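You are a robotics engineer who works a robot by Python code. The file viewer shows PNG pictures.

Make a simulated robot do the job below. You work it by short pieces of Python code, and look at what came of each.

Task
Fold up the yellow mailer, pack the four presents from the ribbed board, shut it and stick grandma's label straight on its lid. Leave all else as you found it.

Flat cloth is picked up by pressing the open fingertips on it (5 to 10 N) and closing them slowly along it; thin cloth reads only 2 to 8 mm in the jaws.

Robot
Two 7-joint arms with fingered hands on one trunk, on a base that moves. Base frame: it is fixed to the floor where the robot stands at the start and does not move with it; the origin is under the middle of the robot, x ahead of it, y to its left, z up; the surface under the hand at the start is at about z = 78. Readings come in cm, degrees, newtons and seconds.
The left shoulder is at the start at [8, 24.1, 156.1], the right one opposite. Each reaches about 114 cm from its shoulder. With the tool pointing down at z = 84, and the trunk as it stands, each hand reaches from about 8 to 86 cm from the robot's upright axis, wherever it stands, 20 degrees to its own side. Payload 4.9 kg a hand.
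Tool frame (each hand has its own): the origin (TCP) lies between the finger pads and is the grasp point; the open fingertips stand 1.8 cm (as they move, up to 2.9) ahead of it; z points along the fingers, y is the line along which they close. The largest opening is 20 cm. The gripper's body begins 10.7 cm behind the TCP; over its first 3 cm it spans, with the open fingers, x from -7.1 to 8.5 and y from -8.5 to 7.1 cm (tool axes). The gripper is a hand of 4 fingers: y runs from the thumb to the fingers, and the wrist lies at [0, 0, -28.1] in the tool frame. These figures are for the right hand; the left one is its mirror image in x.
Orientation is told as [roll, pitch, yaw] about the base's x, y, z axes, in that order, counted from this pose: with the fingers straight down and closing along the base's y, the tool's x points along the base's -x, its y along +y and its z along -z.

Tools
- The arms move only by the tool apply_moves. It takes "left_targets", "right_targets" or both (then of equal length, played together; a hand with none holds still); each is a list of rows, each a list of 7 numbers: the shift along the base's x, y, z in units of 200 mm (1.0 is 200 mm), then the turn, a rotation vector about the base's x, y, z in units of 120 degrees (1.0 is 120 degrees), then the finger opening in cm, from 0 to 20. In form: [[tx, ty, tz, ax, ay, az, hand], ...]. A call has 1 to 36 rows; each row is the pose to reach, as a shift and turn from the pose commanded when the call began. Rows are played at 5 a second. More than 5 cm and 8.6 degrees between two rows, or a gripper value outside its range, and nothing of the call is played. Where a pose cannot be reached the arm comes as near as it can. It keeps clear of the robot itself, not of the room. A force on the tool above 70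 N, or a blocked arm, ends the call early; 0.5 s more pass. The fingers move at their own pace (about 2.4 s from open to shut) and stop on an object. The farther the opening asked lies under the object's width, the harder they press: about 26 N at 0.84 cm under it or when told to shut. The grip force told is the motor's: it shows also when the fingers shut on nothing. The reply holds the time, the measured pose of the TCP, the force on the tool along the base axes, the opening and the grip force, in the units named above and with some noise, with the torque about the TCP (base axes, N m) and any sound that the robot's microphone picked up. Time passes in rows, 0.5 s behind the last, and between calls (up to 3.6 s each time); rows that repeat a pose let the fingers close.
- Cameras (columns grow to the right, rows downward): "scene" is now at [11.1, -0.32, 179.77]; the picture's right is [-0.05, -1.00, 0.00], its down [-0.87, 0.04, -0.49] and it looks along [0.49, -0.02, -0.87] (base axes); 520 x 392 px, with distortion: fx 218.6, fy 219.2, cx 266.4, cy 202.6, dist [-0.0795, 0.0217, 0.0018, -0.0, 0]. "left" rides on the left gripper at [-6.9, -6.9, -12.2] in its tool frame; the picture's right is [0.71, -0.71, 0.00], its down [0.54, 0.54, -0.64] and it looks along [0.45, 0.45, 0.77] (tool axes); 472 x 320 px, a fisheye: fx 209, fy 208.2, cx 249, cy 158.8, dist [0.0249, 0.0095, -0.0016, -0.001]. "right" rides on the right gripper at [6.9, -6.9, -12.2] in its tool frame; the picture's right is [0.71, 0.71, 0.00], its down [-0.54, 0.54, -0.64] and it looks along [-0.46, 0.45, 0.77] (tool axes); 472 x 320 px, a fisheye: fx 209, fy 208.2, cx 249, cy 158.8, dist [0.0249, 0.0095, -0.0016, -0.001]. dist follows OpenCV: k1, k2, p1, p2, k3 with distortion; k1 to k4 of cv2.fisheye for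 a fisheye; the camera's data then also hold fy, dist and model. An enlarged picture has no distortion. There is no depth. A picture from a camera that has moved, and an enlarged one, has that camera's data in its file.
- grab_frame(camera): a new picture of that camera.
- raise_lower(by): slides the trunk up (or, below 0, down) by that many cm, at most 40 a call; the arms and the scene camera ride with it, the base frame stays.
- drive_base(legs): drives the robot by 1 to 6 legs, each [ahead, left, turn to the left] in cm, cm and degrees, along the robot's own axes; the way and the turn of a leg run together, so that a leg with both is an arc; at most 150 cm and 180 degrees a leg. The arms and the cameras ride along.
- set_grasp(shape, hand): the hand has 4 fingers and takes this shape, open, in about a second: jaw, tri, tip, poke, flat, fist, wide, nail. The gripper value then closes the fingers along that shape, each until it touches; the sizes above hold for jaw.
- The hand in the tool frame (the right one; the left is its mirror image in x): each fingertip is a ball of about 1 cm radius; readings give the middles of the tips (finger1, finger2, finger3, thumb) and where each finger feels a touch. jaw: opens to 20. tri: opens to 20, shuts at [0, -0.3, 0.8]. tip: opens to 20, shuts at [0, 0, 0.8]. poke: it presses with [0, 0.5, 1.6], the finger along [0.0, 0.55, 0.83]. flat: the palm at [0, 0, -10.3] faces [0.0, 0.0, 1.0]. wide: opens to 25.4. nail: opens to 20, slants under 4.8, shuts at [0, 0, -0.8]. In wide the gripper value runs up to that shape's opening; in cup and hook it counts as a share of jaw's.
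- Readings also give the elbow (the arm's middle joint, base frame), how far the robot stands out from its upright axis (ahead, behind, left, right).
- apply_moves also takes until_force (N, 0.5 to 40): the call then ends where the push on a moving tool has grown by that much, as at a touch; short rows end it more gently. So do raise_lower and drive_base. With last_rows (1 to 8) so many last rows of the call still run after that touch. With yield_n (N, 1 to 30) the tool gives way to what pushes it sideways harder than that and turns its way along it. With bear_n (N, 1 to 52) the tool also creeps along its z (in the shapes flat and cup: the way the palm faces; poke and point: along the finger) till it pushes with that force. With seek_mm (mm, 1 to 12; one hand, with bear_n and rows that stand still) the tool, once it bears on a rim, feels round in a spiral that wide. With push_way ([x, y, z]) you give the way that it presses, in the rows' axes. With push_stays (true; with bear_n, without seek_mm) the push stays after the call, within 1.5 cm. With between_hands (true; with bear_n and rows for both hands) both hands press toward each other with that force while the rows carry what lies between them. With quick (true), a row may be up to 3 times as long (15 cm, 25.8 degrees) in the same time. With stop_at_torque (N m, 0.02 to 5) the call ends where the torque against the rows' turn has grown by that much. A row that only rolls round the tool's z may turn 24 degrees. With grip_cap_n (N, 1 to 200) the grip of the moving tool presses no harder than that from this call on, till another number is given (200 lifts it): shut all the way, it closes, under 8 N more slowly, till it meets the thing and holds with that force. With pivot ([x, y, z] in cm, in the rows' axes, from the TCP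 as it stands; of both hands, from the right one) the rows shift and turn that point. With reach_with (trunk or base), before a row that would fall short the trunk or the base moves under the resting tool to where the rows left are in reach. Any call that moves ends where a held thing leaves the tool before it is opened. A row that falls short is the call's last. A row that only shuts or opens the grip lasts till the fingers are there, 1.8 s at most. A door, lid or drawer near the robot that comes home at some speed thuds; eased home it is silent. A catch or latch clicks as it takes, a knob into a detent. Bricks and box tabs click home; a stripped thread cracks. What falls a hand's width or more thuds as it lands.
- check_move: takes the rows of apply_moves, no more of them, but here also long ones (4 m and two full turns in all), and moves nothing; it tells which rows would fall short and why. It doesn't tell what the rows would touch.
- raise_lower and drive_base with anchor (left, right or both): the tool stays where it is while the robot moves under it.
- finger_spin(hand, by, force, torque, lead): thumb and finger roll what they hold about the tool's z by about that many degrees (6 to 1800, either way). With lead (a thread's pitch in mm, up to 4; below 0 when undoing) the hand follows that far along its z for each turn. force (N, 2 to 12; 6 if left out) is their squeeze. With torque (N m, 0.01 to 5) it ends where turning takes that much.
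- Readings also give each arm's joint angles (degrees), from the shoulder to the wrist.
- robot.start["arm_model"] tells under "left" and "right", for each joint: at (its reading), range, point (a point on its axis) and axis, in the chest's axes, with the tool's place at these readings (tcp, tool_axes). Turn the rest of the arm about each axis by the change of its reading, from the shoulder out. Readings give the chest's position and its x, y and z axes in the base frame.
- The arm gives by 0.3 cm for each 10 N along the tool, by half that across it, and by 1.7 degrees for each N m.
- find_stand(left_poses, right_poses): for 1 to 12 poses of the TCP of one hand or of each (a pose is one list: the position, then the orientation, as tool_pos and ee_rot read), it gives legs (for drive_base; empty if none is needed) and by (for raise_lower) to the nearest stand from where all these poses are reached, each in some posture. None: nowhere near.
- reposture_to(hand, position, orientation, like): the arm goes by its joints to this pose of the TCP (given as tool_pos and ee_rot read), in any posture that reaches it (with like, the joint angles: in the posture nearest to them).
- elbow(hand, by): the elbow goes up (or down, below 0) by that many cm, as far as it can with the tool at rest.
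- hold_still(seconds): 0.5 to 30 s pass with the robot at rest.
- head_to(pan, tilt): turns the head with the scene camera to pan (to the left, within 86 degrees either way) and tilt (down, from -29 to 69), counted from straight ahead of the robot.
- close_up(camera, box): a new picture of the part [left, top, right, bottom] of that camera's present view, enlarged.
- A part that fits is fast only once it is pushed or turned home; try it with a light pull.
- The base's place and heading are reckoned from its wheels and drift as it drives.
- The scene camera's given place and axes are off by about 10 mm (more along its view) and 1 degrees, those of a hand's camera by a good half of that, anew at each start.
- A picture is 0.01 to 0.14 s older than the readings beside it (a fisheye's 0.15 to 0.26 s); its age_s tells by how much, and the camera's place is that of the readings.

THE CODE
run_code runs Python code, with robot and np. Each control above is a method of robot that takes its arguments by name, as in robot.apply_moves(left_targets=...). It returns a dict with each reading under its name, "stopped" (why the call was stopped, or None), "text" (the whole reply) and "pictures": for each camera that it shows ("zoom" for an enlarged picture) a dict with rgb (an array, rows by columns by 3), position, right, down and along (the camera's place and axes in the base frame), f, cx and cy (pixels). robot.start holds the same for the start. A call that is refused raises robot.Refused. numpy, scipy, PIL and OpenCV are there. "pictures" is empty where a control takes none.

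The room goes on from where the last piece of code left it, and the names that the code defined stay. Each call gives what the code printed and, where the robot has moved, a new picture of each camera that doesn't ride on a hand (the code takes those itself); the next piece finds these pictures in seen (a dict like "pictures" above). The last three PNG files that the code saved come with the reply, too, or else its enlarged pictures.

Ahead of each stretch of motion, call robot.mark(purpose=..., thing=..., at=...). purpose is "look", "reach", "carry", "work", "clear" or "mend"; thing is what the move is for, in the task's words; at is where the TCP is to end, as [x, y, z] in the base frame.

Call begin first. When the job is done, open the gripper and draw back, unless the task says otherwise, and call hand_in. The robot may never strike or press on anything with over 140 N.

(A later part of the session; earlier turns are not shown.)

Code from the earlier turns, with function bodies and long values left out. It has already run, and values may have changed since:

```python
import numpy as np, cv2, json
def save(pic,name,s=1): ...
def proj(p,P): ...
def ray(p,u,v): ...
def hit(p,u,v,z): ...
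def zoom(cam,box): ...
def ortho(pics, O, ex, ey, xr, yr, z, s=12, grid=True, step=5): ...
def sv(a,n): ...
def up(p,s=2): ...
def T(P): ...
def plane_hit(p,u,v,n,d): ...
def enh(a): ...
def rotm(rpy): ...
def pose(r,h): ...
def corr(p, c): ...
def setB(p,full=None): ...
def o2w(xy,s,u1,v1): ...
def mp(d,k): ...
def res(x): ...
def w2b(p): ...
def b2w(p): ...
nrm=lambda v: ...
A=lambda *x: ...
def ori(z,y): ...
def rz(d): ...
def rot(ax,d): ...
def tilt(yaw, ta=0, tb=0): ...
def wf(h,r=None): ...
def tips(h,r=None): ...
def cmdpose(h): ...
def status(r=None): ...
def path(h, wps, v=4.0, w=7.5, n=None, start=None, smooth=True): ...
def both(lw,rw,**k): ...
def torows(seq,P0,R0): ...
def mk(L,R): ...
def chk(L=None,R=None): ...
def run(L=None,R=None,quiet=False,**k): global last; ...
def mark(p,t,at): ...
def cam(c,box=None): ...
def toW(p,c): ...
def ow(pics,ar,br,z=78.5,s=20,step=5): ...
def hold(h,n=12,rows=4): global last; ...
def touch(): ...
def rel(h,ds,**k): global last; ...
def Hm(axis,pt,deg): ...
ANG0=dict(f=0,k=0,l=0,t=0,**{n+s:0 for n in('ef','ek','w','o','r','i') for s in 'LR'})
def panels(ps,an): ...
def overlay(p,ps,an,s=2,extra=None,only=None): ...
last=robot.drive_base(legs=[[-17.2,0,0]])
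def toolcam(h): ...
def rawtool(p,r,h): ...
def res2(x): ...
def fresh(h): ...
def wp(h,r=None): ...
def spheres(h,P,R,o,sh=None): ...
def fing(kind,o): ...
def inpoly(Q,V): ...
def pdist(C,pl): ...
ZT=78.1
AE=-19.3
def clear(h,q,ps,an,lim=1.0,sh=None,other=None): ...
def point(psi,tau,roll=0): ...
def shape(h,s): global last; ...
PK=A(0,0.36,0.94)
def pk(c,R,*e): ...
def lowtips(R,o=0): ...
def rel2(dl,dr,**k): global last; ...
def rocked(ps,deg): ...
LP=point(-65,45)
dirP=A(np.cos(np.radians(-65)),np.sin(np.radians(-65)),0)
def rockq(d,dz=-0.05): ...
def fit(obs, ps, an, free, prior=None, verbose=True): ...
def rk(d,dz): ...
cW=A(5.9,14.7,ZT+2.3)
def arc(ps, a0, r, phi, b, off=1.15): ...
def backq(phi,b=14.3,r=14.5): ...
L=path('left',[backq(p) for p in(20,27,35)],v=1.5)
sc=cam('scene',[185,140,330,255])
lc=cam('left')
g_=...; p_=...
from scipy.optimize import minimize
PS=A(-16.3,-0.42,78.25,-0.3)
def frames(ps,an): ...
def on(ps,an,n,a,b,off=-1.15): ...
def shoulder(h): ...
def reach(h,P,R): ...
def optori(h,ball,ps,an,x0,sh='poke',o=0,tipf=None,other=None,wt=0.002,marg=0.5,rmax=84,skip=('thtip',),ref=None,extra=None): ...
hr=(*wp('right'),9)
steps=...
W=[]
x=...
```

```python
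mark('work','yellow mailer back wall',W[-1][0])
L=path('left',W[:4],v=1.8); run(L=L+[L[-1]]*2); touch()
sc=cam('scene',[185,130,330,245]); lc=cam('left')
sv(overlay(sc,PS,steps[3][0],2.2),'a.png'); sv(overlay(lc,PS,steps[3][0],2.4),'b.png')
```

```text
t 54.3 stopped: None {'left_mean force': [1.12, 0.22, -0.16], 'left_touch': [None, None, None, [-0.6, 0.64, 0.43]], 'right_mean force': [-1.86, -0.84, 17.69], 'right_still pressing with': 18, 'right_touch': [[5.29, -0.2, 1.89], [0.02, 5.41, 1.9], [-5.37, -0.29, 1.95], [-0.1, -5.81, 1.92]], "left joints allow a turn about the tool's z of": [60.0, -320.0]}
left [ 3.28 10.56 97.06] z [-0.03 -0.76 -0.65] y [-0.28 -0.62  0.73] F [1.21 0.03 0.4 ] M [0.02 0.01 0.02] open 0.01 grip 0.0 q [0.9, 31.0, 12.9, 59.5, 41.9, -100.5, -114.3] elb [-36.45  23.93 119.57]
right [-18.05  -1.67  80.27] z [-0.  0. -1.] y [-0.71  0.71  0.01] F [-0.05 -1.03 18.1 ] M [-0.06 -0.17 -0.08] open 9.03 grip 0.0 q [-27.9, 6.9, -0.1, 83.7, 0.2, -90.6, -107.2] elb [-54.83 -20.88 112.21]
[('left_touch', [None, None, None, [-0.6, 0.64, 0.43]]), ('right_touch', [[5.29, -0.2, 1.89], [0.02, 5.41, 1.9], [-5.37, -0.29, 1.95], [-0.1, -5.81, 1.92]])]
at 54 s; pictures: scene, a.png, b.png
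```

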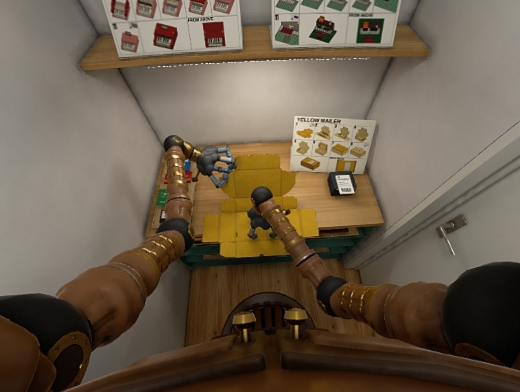

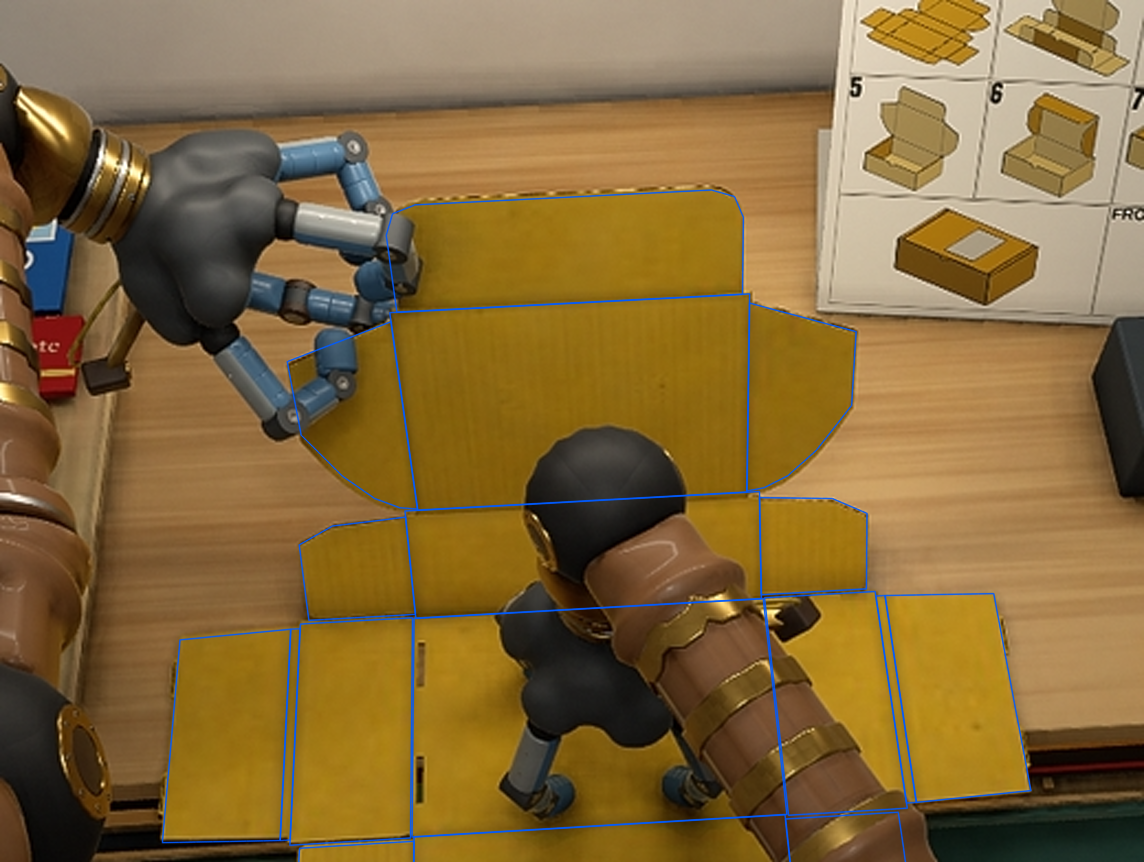

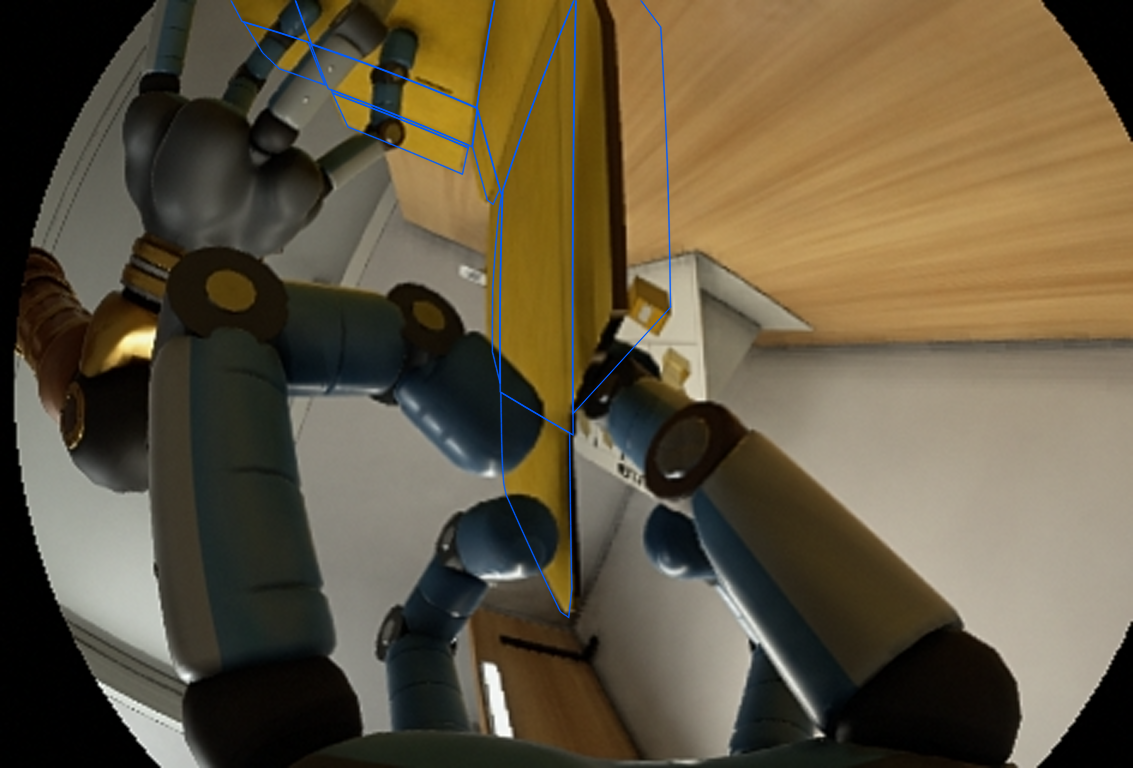

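```python
def rest_on(h,R,o,a,b,z=78.27,sh='jaw'):
    C,r,nm=spheres(h,np.zeros(3),R,o,sh); return A(a,b,z-(C[:,2]-r).min())
P,R=cmdpose('right'); dz=P[2]-rest_on('right',R,9,0,0)[2]; print(dz)
seq=[]
for t,o,a_ in [(-1,7,-17.4),(-1,5,-16.7),(-1,3,-16.0),(0,1.5,-15.4),(4,0.6,-15.1),(11,0.6,-15.0),(18,0.6,-15),(25,0.6,-15),(32,0.6,-15),(39,0.6,-15),(46,0.6,-15),(51,0.6,-15),(52,0.6,-15)]:
    Rr=tilt(45,t,0); seq.append((rest_on('right',Rr,o,a_,-1.7)+A(0,0,dz),Rr,o))
print(chk(R=seq)['text'][:80]); hr=seq[-1]
x=A(-92,50,15); W=[]; steps=[dict(k=k,l=17,wL=7) for k in(63,76,89,101,113)]
for an in steps:
    c=on(PS,an,'l',30,10.2); x,f=optori('left',c,PS,an,x,other=hr); q=pk(c,point(*x)); W.append(q)
    print(an,c,x,round(f,2),round(reach('left',*q[:2]),1),clear('left',q,PS,an,lim=.4,other=hr),clear('right',hr,PS,an,lim=2.5))
print(chk(L=path('left',W))['text'][:200])
```

```text
-0.4987560942141016
every row is in reach
right fingertips at the last pose, as now bent (base frame
{'k': 63, 'l': 17, 'wL': 7} [-1.05  9.7  98.97] [-90.6   58.5   23.11] 0.29 76.4 {'l:thd': 0.3, 'l:thtip': 0.1, 'wL:thd': 0.3} {'floor:f1p': 0.9, 'floor:f1m': -0.4, 'floor:f1d': -0.6, 'floor:f1tip': -0.6, 'floor:f2p': 0.9, 'floor:f2m': -0.4, 'floor:f2d': -0.6, 'floor:f2tip': -0.6, 'floor:f3d': 1.6, 'floor:f3tip': 0.9, 'floor:thd': 1.6, 'floor:thtip': 0.9, 'f:f1p': 2.0, 'f:f1m': 2.4, 'f:f2p': 2.0, 'f:f2m': 2.3, 'table:f1tip': -0.3}
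{'k': 76, 'l': 17, 'wL': 7} [ -5.9    9.73 100.05] [-83.64  66.01  32.27] 0.39 71.7 {'l:thd': 0.2, 'l:thtip': 0.1, 'wL:thd': 0.2} {'floor:f1p': 0.9, 'floor:f1m': -0.4, 'floor:f1d': -0.6, 'floor:f1tip': -0.6, 'floor:f2p': 0.9, 'floor:f2m': -0.4, 'floor:f2d': -0.6, 'floor:f2tip': -0.6, 'floor:f3d': 1.6, 'floor:f3tip': 0.9, 'floor:thd': 1.6, 'floor:thtip': 0.9, 'f:f1p': 2.0, 'f:f1m': 2.4, 'f:f2p': 2.0, 'f:f2m': 2.3, 'table:f1tip': -0.3}
{'k': 89, 'l': 17, 'wL': 7} [-10.86   9.75 100.02] [-84.44  75.85  32.92] 0.21 71.6 {'l:thd': 0.2, 'l:thtip': 0.1, 'wL:thd': 0.2} {'floor:f1p': 0.9, 'floor:f1m': -0.4, 'floor:f1d': -0.6, 'floor:f1tip': -0.6, 'floor:f2p': 0.9, 'floor:f2m': -0.4, 'floor:f2d': -0.6, 'floor:f2tip': -0.6, 'floor:f3d': 1.6, 'floor:f3tip': 0.9, 'floor:thd': 1.6, 'floor:thtip': 0.9, 'f:f1p': 2.0, 'f:f1m': 2.4, 'f:f2p': 2.0, 'f:f2m': 2.3, 'table:f1tip': -0.3}
{'k': 101, 'l': 17, 'wL': 7} [-15.33   9.78  99.  ] [-84.74  75.61  32.89] 0.0 69.4 {'l:thd': 0.1, 'l:thtip': 0.1, 'wL:thd': 0.1, 'wL:thtip': 0.4} {'floor:f1p': 0.9, 'floor:f1m': -0.4, 'floor:f1d': -0.6, 'floor:f1tip': -0.6, 'floor:f2p': 0.9, 'floor:f2m': -0.4, 'floor:f2d': -0.6, 'floor:f2tip': -0.6, 'floor:f3d': 1.6, 'floor:f3tip': 0.9, 'floor:thd': 1.6, 'floor:thtip': 0.9, 'f:f1p': 2.0, 'f:f1m': 2.4, 'f:f2p': 2.0, 'f:f2m': 2.3, 'table:f1tip': -0.3}
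{'k': 113, 'l': 17, 'wL': 7} [-19.49   9.8   97.08] [-86.68  73.8   34.38] 0.02 68.0 {'l:thd': 0.1, 'l:thtip': 0.1, 'wL:thd': 0.1, 'wL:thtip': 0.4} {'floor:f1p': 0.9, 'floor:f1m': -0.4, 'floor:f1d': -0.6, 'floor:f1tip': -0.6, 'floor:f2p': 0.9, 'floor:f2m': -0.4, 'floor:f2d': -0.6, 'floor:f2tip': -0.6, 'floor:f3d': 1.6, 'floor:f3tip': 0.9, 'floor:thd': 1.6, 'floor:thtip': 0.9, 'f:f1p': 2.0, 'f:f1m': 2.4, 'f:f2p': 2.0, 'f:f2m': 2.3, 'l:f3p': 2.5, 'l:f3m': 2.2, 'l:thp': 2.4, 'l:thm': 2.2, 'table:f1tip': -0.3}
every row is in reach
left fingertips at the last pose, as now bent (base frame): [[56.6, 22.8, 96.1], [56.9, 21.1, 100.6], [61.3, 19.6, 99.7], [57.2, 17.0, 96.7]]
at 54 s; pictures: scene
```

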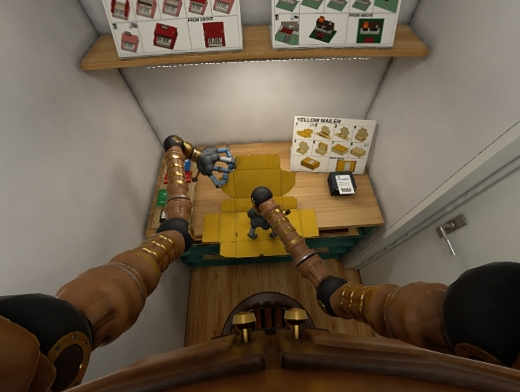

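```python
mark('work','yellow mailer floor panel',seq[-1][0])
run(R=seq+[seq[-1]],bear_n=17,push_way=[0,0,-1],push_stays=True); touch()
sc=cam('scene',[185,130,330,265]); sv(overlay(sc,PS,dict(k=50,l=17,wL=7),2.2),'a.png')
```

```text
t 57.6 stopped: None {'left_touch': [None, None, None, [-0.75, 0.45, 0.47]], 'right_still pressing with': 17, 'right_touch': [[3.56, 0.4, -0.46], [0.42, 3.5, -0.56], None, None], "right joints allow a turn about the tool's z of": [250.0, -110.0]}
left [ 3.25 10.58 97.09] z [-0.03 -0.76 -0.65] y [-0.28 -0.62  0.73] F [ 1.44  0.93 -1.5 ] M [-0.   -0.02  0.  ] open 0.01 grip 0.1 q [1.0, 31.2, 12.9, 59.1, 41.8, -100.5, -114.4] elb [-36.55  23.93 119.93]
right [-15.52  -1.77  80.13] z [ 0.77 -0.01 -0.63] y [-0.45  0.7  -0.55] F [-5.03 -2.24 19.  ] M [-0.25  0.52 -0.05] open 0.79 grip 7.7 q [-32.0, -10.7, -8.4, 87.5, -47.9, -44.4, -70.3] elb [-67.06 -27.04 111.49]
[('left_touch', [None, None, None, [-0.75, 0.45, 0.47]]), ('right_touch', [[3.56, 0.4, -0.46], [0.42, 3.5, -0.56], None, None])]
at 58 s; pictures: scene, a.png
```

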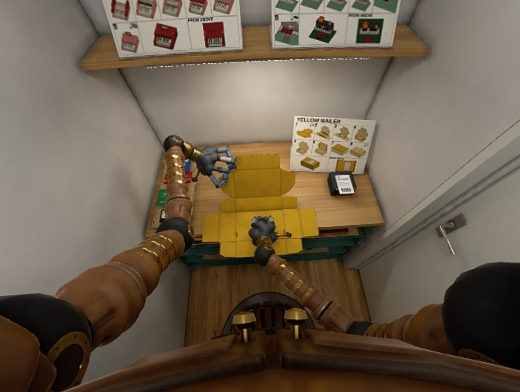

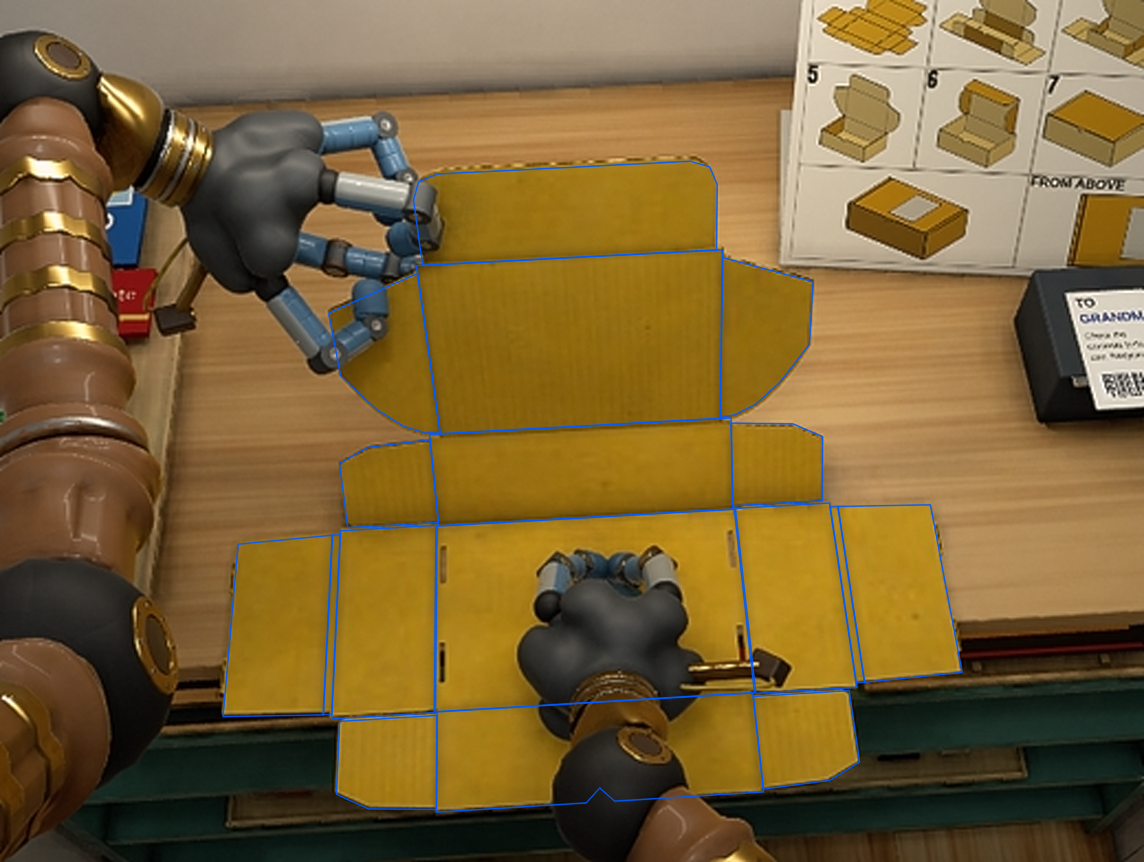

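```python
mark('work','yellow mailer back wall',W[-1][0])
L=path('left',W,v=2.2); run(L=L+[L[-1]]*2); touch()
sc=cam('scene',[185,150,330,285]); lc=cam('left')
sv(overlay(sc,PS,steps[-1],2.2),'a.png'); sv(overlay(lc,PS,steps[-1],2.4),'b.png'); sv(overlay(cam('right'),PS,steps[-1],2.4),'c.png')
```

```text
t 60.6 stopped: None {'left_mean force': [0.64, 0.0, 0.07], 'left_touch': [None, None, None, [-0.85, -0.13, 0.75]], 'right_mean force': [-2.73, -1.72, 18.39], 'right_still pressing with': 17, 'right_touch': [[1.71, 0.75, 1.31], [0.6, 1.85, 1.42], None, None], "left joints allow a turn about the tool's z of": [40.0, -300.0]}
left [-19.12  10.59  96.8 ] z [ 0.06 -0.96 -0.28] y [-0.55 -0.27  0.79] F [1.21 0.26 0.6 ] M [ 0.01  0.03 -0.01] open 0.01 grip 0.0 q [-0.8, -0.4, 20.0, 87.1, 72.3, -104.1, -131.8] elb [-59.37  24.13 111.47]
right [-15.27  -1.85  80.58] z [ 0.78 -0.   -0.62] y [-0.44  0.7  -0.56] F [-1.42 -3.25 18.1 ] M [0.   0.07 0.  ] open 0.68 grip 0.0 q [-31.9, -10.8, -8.3, 87.8, -48.6, -43.9, -69.8] elb [-67.51 -27.1  111.38]
[('left_touch', [None, None, None, [-0.85, -0.13, 0.75]]), ('right_touch', [[1.71, 0.75, 1.31], [0.6, 1.85, 1.42], None, None])]
at 61 s; pictures: scene, a.png, b.png, c.png
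```

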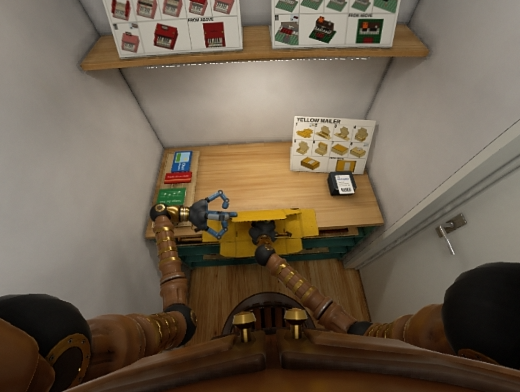

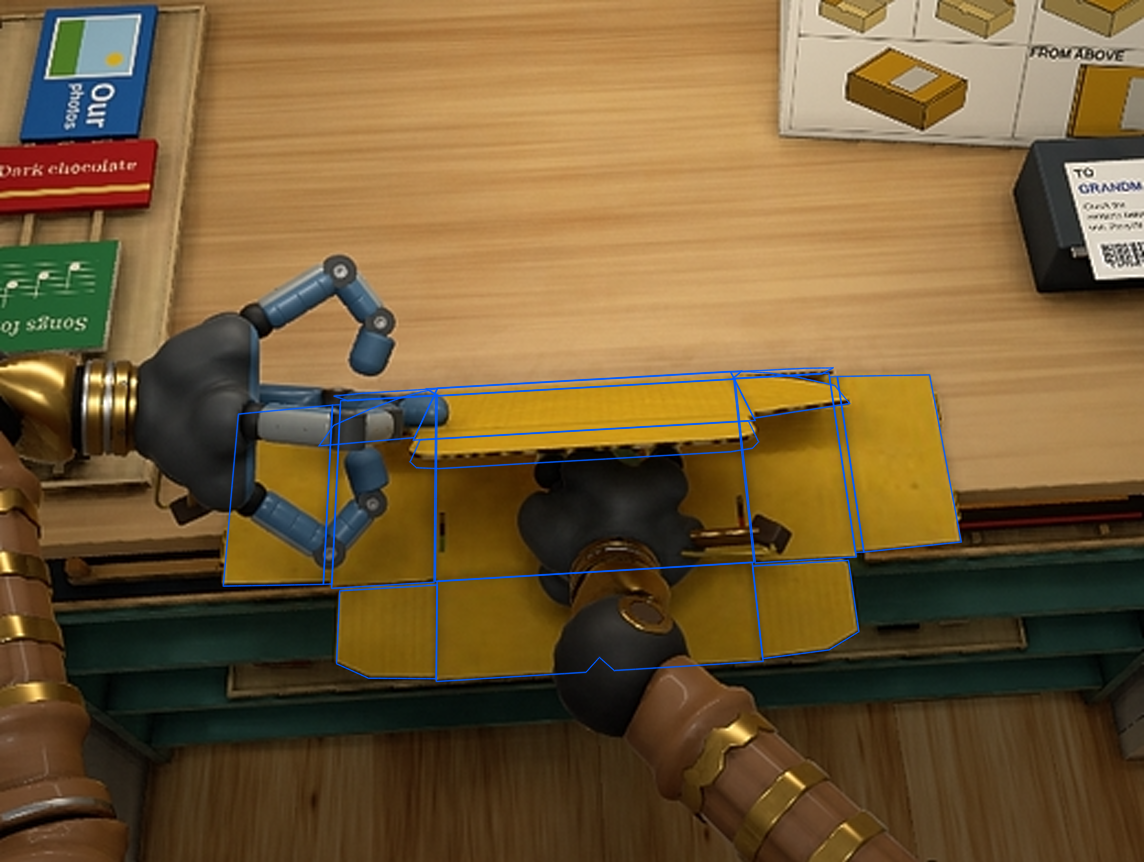

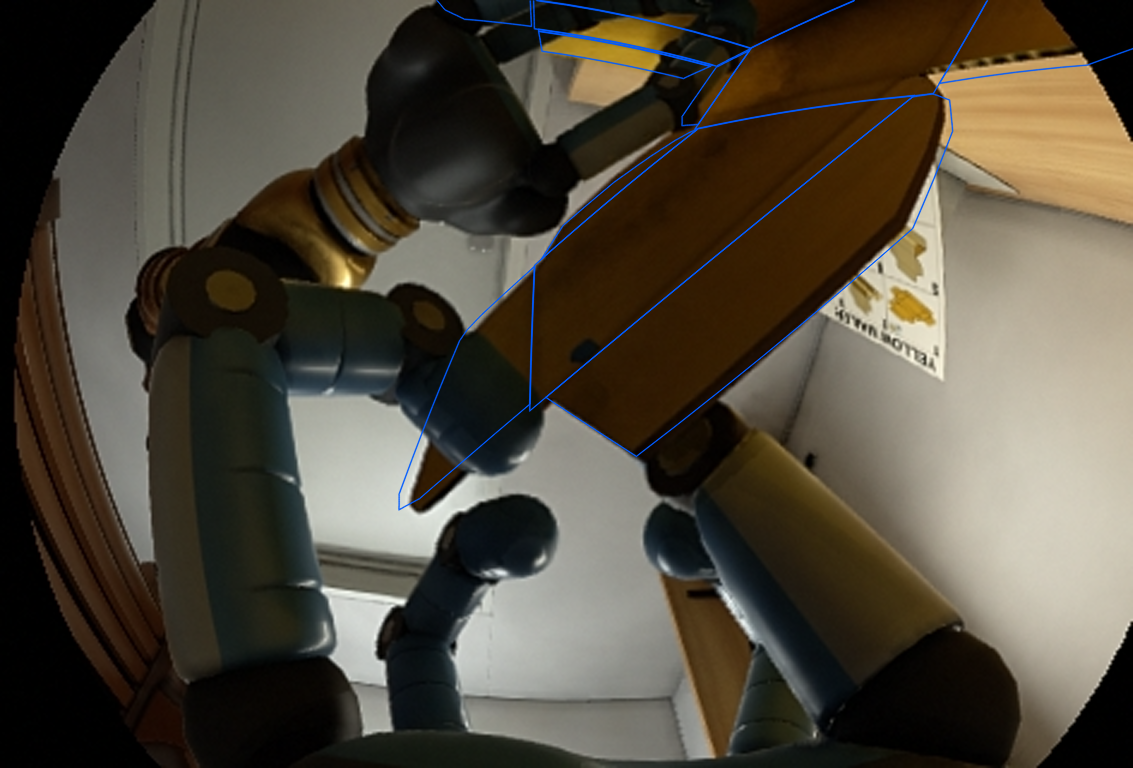

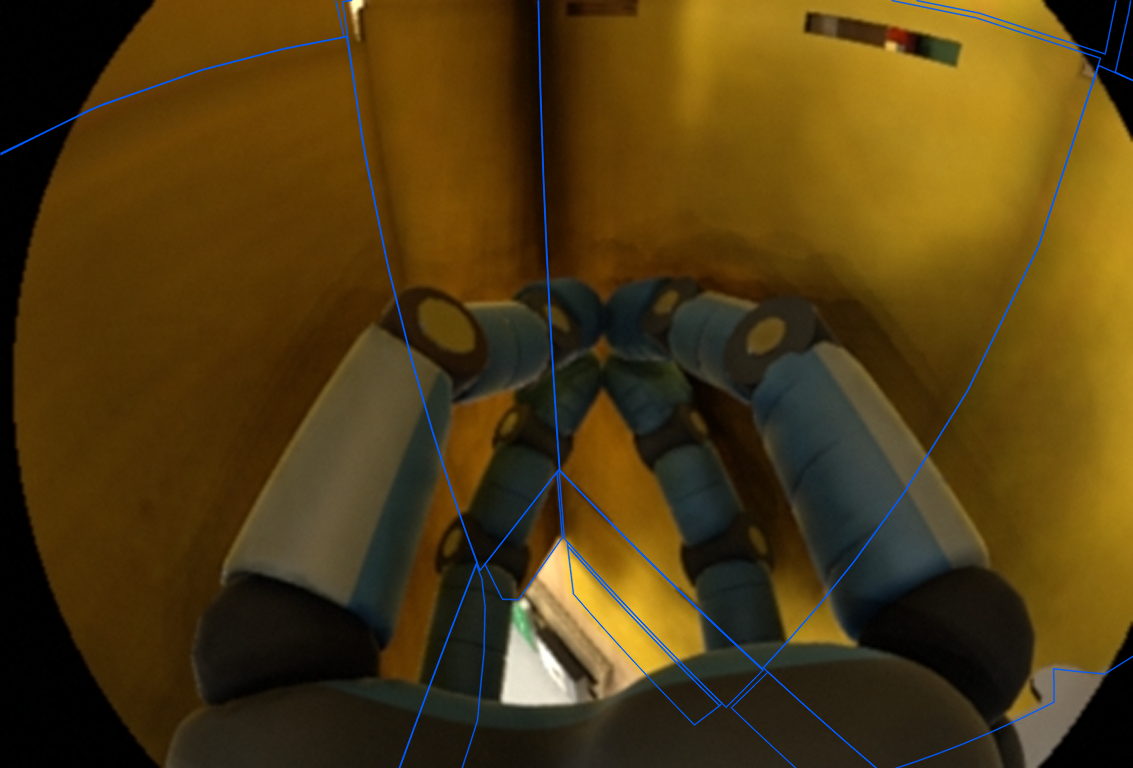

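```python
Rl=W[-1][1]
L=path('left',[pk(on(PS,dict(k=k,l=l),'l',30,b),Rl) for k,l,b in[(102,9,10.3),(90,2,10.4),(78,0,10.6)]],v=2.5)
mark('clear','yellow mailer back wall',L[-1][0]); run(L=L); touch()
sc=cam('scene',[185,140,330,275]); lc=cam('left'); rc=cam('right'); G=dict(k=88,l=0,wL=5)
sv(overlay(sc,PS,G,2.2),'a.png'); sv(overlay(lc,PS,G,2.4),'b.png')
```

```text
t 62.5 stopped: None {'right_still pressing with': 17, 'right_touch': [[1.94, 0.56, 1.39], [0.6, 1.85, 1.31], None, None], "left joints allow a turn about the tool's z of": [30.0, -310.0]}
left [-2.41 11.54 99.2 ] z [ 0.05 -0.96 -0.28] y [-0.55 -0.26  0.79] F [ 1.34 -0.68 -0.5 ] M [0.01 0.04 0.  ] open 0.01 grip 0.1 q [1.6, 22.7, 21.9, 61.8, 63.0, -104.7, -136.4] elb [-42.34  24.5  116.44]
right [-15.27  -1.83  80.57] z [ 0.78 -0.01 -0.62] y [-0.44  0.7  -0.56] F [-0.82 -1.74 16.6 ] M [-0.02  0.02  0.01] open 0.65 grip 0.0 q [-31.9, -10.9, -8.4, 88.0, -48.5, -44.1, -69.9] elb [-67.34 -27.32 111.39]
[('right_touch', [[1.94, 0.56, 1.39], [0.6, 1.85, 1.31], None, None])]
at 62 s; pictures: scene, a.png, b.png
```

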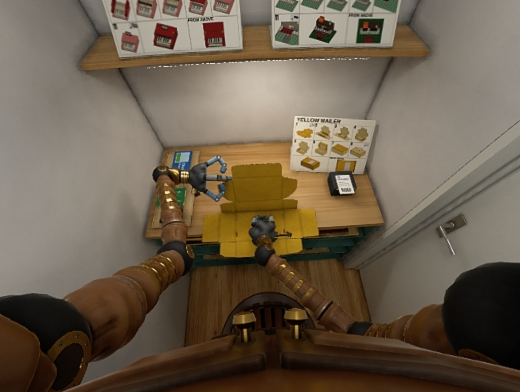

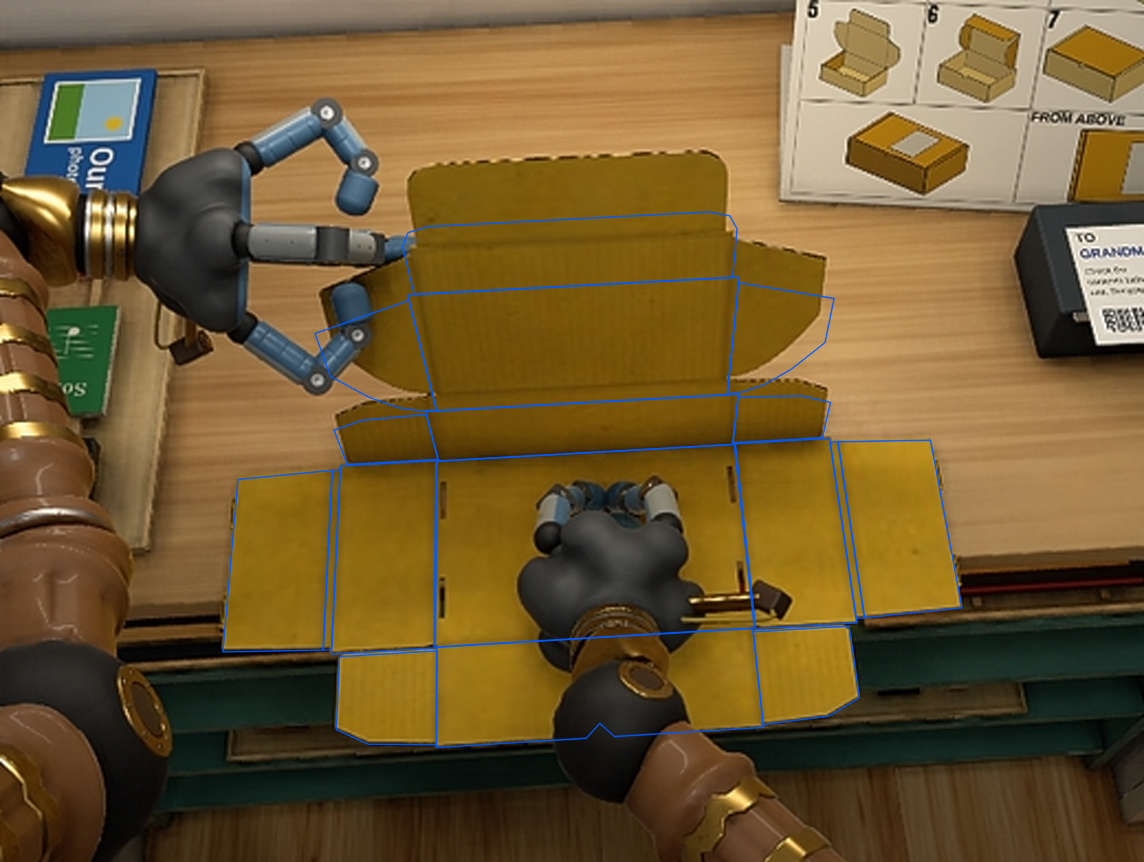

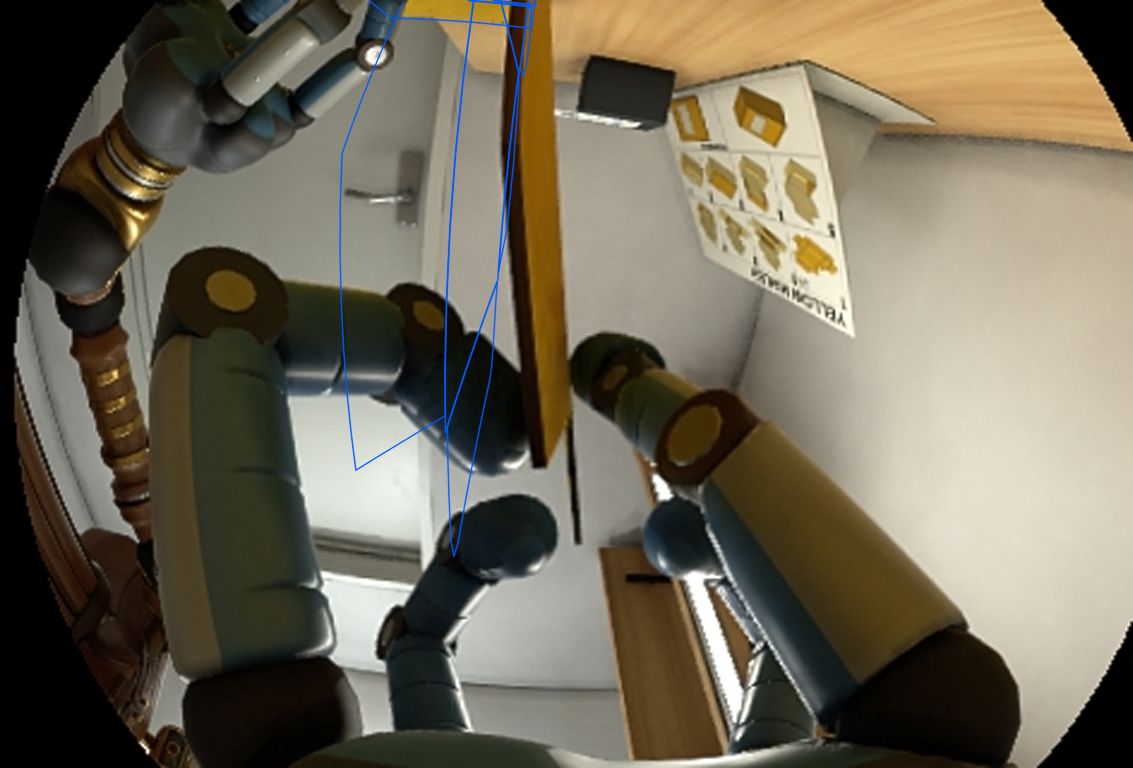

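```python
p_,g_=fit([(sc,2.2,[('l',2,(415,247)),('l',1,(731,232)),('wR',5,(825,257)),('t',(3,4),(560,156)),('ekR',3,(828,388)),('ekL',3,(335,414)),('k',(1,2),(600,387)),('wL',5,(321,292)),('iL',1,(224,650)),('iR',1,(961,606))]),
 (lc,2.4,[('wL',5,(538,466)),('l',2,(571,420)),('t',(5,6),(578,520))])],PS,dict(k=78),['a','b','yaw','k','l','wL'])
L=path('left',[pk(on(PS,dict(k=66,l=0),'l',30,10.6),Rl)],v=2.0); run(L=L); touch()
sc=cam('scene',[185,140,330,275]); lc=cam('left')
sv(overlay(sc,p_,g_,2.2),'a.png'); sv(overlay(lc,p_,g_,2.4),'b.png')
```

```text
{'a': (-16.19, 0.1), 'b': (-0.51, 0.1), 'yaw': (-0.33, 0.2), 'k': (76.57, 1.6), 'l': (1.71, 2.1), 'wL': (7.06, 1.3)} rms cm 0.12
t 63.5 stopped: None {'right_still pressing with': 17, 'right_touch': [[1.77, 0.55, 1.28], [0.49, 1.82, 1.3], None, None], "left joints allow a turn about the tool's z of": [30.0, -330.0]}
left [ 2.08 11.11 97.73] z [ 0.05 -0.96 -0.28] y [-0.55 -0.26  0.79] F [ 0.71 -0.1   0.  ] M [0.   0.04 0.01] open 0.01 grip 0.1 q [4.2, 31.0, 20.4, 46.5, 59.4, -100.7, -142.8] elb [-36.71  26.05 119.62]
right [-15.27  -1.83  80.55] z [ 0.78 -0.01 -0.62] y [-0.44  0.7  -0.56] F [-2.66 -2.3  16.5 ] M [-0.02  0.04  0.  ] open 0.64 grip 0.0 q [-31.9, -10.9, -8.4, 88.0, -48.6, -44.1, -69.7] elb [-67.34 -27.32 111.39]
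[('right_touch', [[1.77, 0.55, 1.28], [0.49, 1.82, 1.3], None, None])]
at 63 s; pictures: scene, a.png, b.png
```

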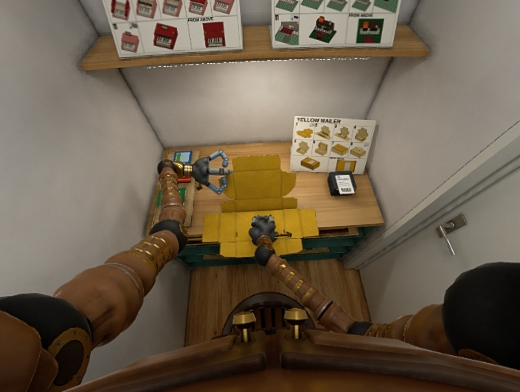

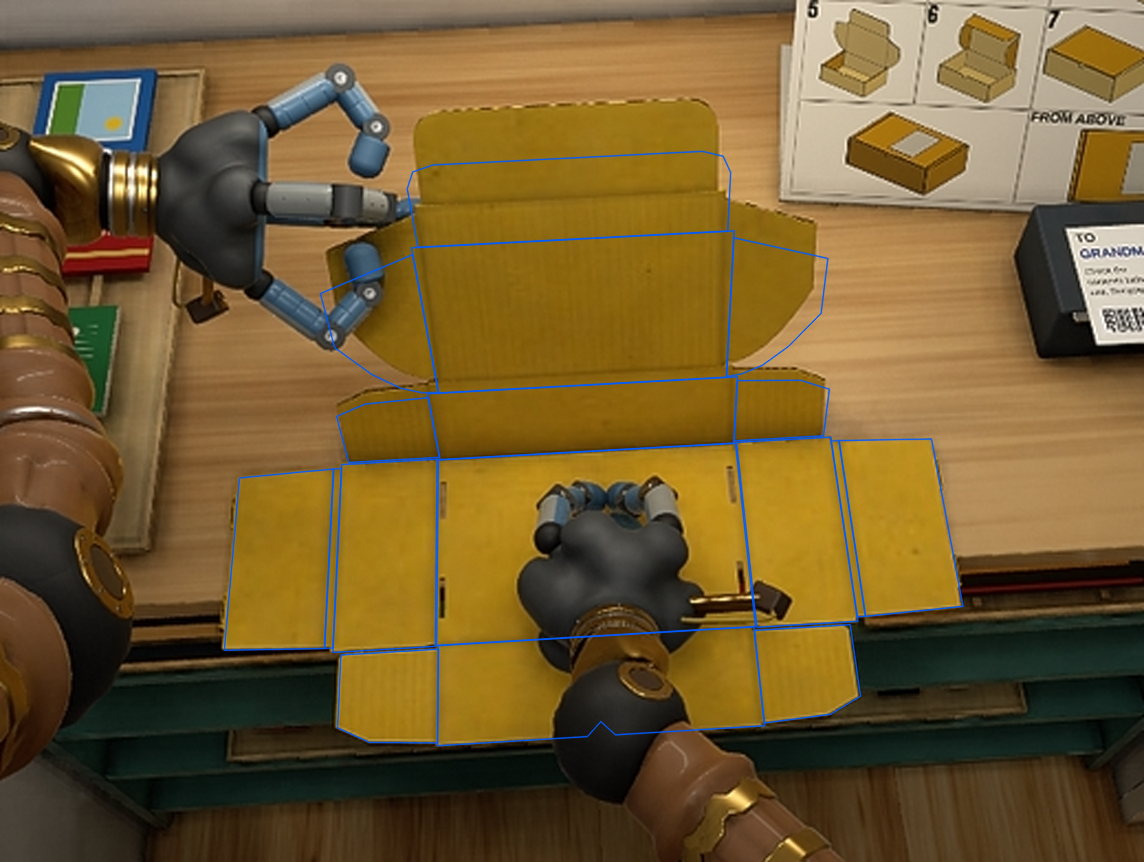

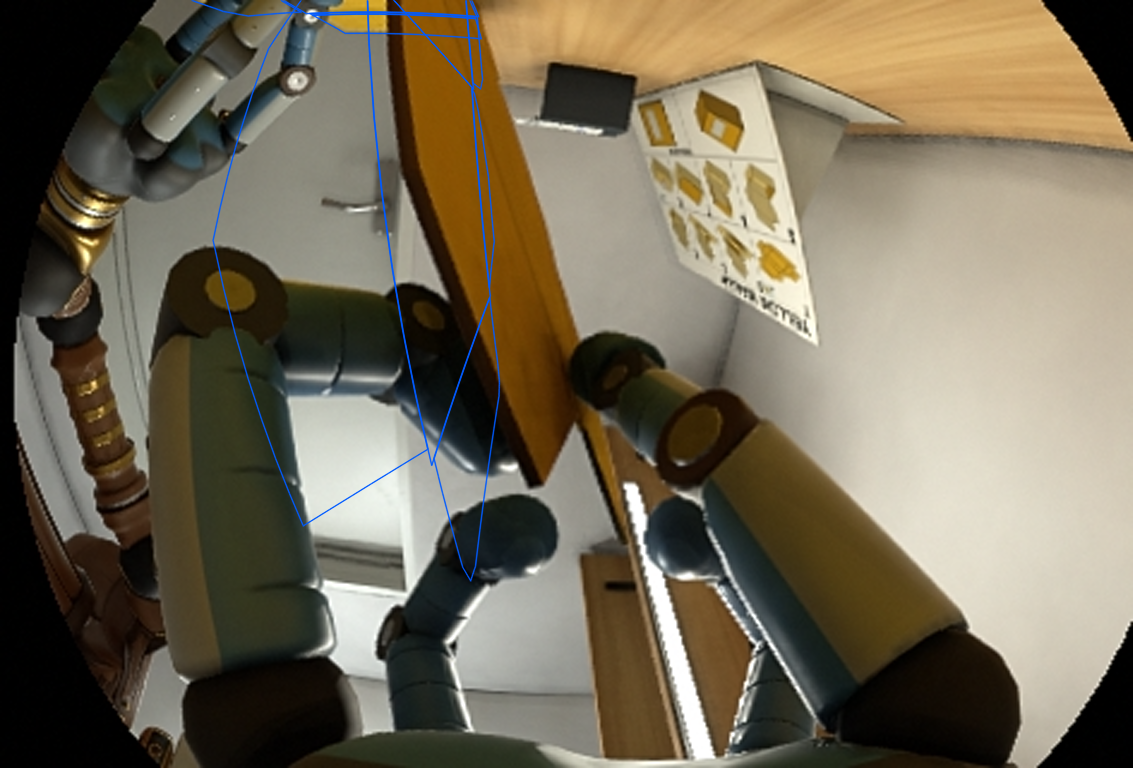

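```python
print(clear('left',(*wp('left'),0),PS,dict(k=66,wL=7)))
rel('left',[(0,1.5,0),(0,3.2,0),(0,4.8,0),(0,4.8,0),(0,4.8,0)]); touch()
sc=cam('scene',[185,140,330,275]); lc=cam('left')
sv(overlay(sc,p_,g_,2.2),'a.png'); sv(overlay(lc,p_,g_,2.4),'b.png')
```

```text
{'l:thd': 0.5, 'l:thtip': 0.2, 't:thtip': 0.8, 'wL:f1m': 0.8, 'wL:f1d': -0.3, 'wL:f1tip': -0.7, 'wL:thd': 0.5, 'wL:thtip': 0.4}
t 64.7 stopped: None {'left_mean force': [0.01, 0.04, -0.1], 'right_mean force': [-3.04, 0.41, 16.39], 'right_still pressing with': 17, 'right_touch': [[1.95, 0.74, 1.39], [0.5, 1.88, 1.43], None, None], "left joints allow a turn about the tool's z of": [20.0, -330.0]}
left [ 2.29 15.92 97.64] z [ 0.06 -0.96 -0.28] y [-0.55 -0.27  0.79] F [-0.3   1.08 -0.2 ] M [-0.02  0.   -0.01] open 0.01 grip 0.1 q [9.6, 34.1, 19.7, 41.0, 57.1, -103.0, -146.2] elb [-35.12  28.39 120.99]
right [-15.28  -1.8   80.55] z [ 0.78 -0.   -0.62] y [-0.44  0.71 -0.56] F [-2.73 -0.56 16.4 ] M [-0.01  0.07 -0.06] open 0.64 grip 0.1 q [-31.9, -10.9, -8.4, 88.0, -48.6, -44.0, -69.7] elb [-67.34 -27.32 111.39]
[('right_touch', [[1.95, 0.74, 1.39], [0.5, 1.88, 1.43], None, None])]
at 65 s; pictures: scene, a.png, b.png
```

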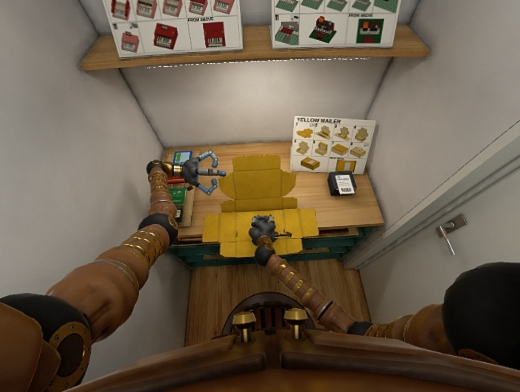

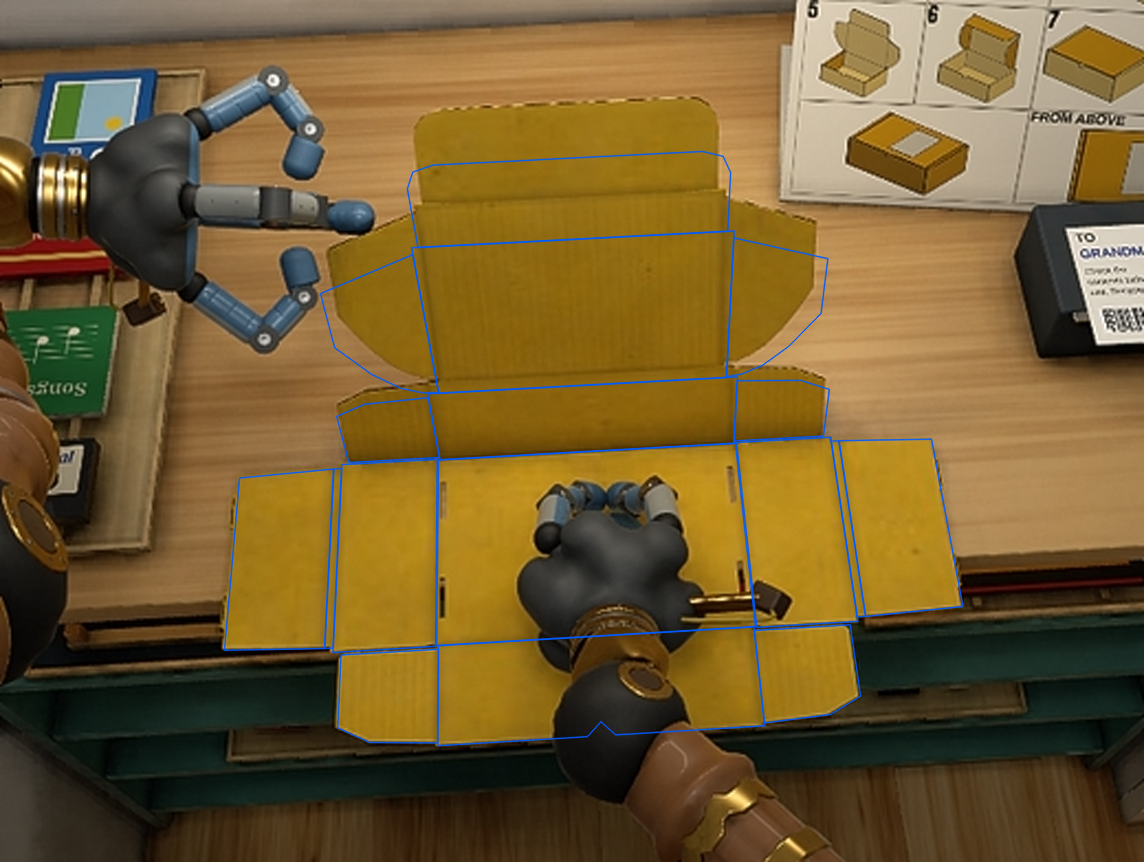

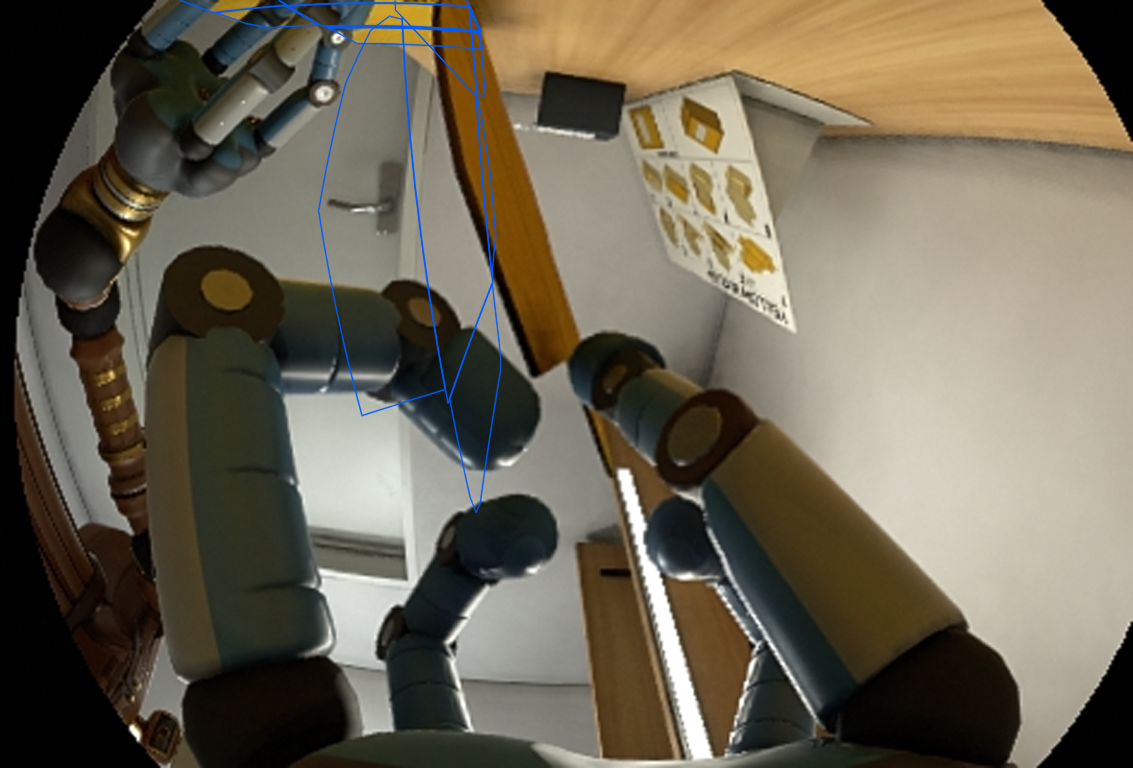

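```python
PS=A(-16.2,-0.48,78.25,-0.3)
hr=(*wp('right'),0.6)
for k in(120,124,128,132,136):
    for l in(12,0,-10): print(k,l,{a:b for a,b in clear('right',hr,PS,dict(k=k,l=l),lim=1.5).items() if a[:2] in('l:','k:','t:','wR')})
```

```text
120 12 {'l:f3p': 1.1, 'l:f3m': 0.9, 'l:body': 0.9, 'l:thp': 1.0, 'l:thm': 0.9}
120 0 {}
120 -10 {}
124 12 {'k:f3m': 1.4, 'k:thm': 1.4, 'k:thd': 1.5, 'l:f3p': 0.2, 'l:f3m': 0.1, 'l:body': -0.6, 'l:thp': 0.2, 'l:thm': 0.1, 't:body': 0.2}
124 0 {'k:f3m': 1.4, 'k:thm': 1.4, 'k:thd': 1.5, 'l:f3p': 1.2, 'l:f3m': 0.9, 'l:thp': 1.1, 'l:thm': 0.8}
124 -10 {'k:f3m': 1.4, 'k:thm': 1.4, 'k:thd': 1.5, 'l:f3m': 1.4, 'l:thm': 1.4}
128 12 {'k:f3m': 0.8, 'k:f3d': 1.0, 'k:thm': 0.8, 'k:thd': 1.0, 'l:f3p': -0.8, 'l:f3m': -0.7, 'l:f3d': 1.0, 'l:body': -2.0, 'l:thp': -0.9, 'l:thm': -0.8, 'l:thd': 1.0, 't:body': -0.7}
128 0 {'k:f3m': 0.8, 'k:f3d': 1.0, 'k:thm': 0.8, 'k:thd': 1.0, 'l:f3p': 0.3, 'l:f3m': 0.1, 'l:f3d': 1.0, 'l:body': 0.7, 'l:thp': 0.3, 'l:thm': 0.0, 'l:thd': 1.0}
128 -10 {'k:f3m': 0.8, 'k:f3d': 1.0, 'k:thm': 0.8, 'k:thd': 1.0, 'l:f3p': 1.1, 'l:f3m': 0.7, 'l:f3d': 1.0, 'l:thp': 1.0, 'l:thm': 0.6, 'l:thd': 1.0}
132 12 {'k:f3m': 0.3, 'k:f3d': 0.5, 'k:f3tip': 1.4, 'k:thm': 0.3, 'k:thd': 0.4, 'k:thtip': 1.4, 'l:f3p': -1.0, 'l:f3m': -1.1, 'l:f3d': 0.5, 'l:body': -3.1, 'l:thp': -0.9, 'l:thm': -1.1, 'l:thd': 0.5, 'l:cam': 1.1, 't:body': -1.9, 't:wrist': 0.8, 't:cam': 1.5, 'wR:cam': 1.0}
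132 0 {'k:f3m': 0.3, 'k:f3d': 0.5, 'k:f3tip': 1.4, 'k:thm': 0.3, 'k:thd': 0.4, 'k:thtip': 1.4, 'l:f3p': -0.6, 'l:f3m': -0.7, 'l:f3d': 0.5, 'l:body': -0.8, 'l:thp': -0.6, 'l:thm': -0.8, 'l:thd': 0.5, 't:body': 0.3}
132 -10 {'k:f3m': 0.3, 'k:f3d': 0.5, 'k:f3tip': 1.4, 'k:thm': 0.3, 'k:thd': 0.4, 'k:thtip': 1.4, 'l:f3p': 0.2, 'l:f3m': -0.1, 'l:f3d': 0.5, 'l:body': 1.4, 'l:thp': 0.2, 'l:thm': -0.2, 'l:thd': 0.5}
136 12 {'k:f3m': -0.2, 'k:f3d': -0.1, 'k:f3tip': 1.0, 'k:thm': -0.2, 'k:thd': -0.1, 'k:thtip': 1.0, 'l:f3p': -0.1, 'l:f3m': -1.0, 'l:f3d': -0.1, 'l:body': -3.5, 'l:thp': -0.0, 'l:thm': -1.0, 'l:thd': -0.1, 'l:cam': -0.3, 't:body': -3.4, 't:wrist': 0.1, 't:cam': -0.1, 'wR:cam': -0.4}
136 0 {'k:f3m': -0.2, 'k:f3d': -0.1, 'k:f3tip': 1.0, 'k:thm': -0.2, 'k:thd': -0.1, 'k:thtip': 1.0, 'l:f3p': -1.2, 'l:f3m': -1.1, 'l:f3d': -0.1, 'l:body': -2.2, 'l:thp': -1.3, 'l:thm': -1.1, 'l:thd': -0.1, 't:body': -0.7}
136 -10 {'k:f3m': -0.2, 'k:f3d': -0.1, 'k:f3tip': 1.0, 'k:thm': -0.2, 'k:thd': -0.1, 'k:thtip': 1.0, 'l:f3p': -0.6, 'l:f3m': -0.9, 'l:f3d': -0.1, 'l:body': -0.0, 'l:thp': -0.7, 'l:thm': -1.0, 'l:thd': -0.1, 't:body': 1.0}
at 65 s; pictures: none, as the robot has not moved
```

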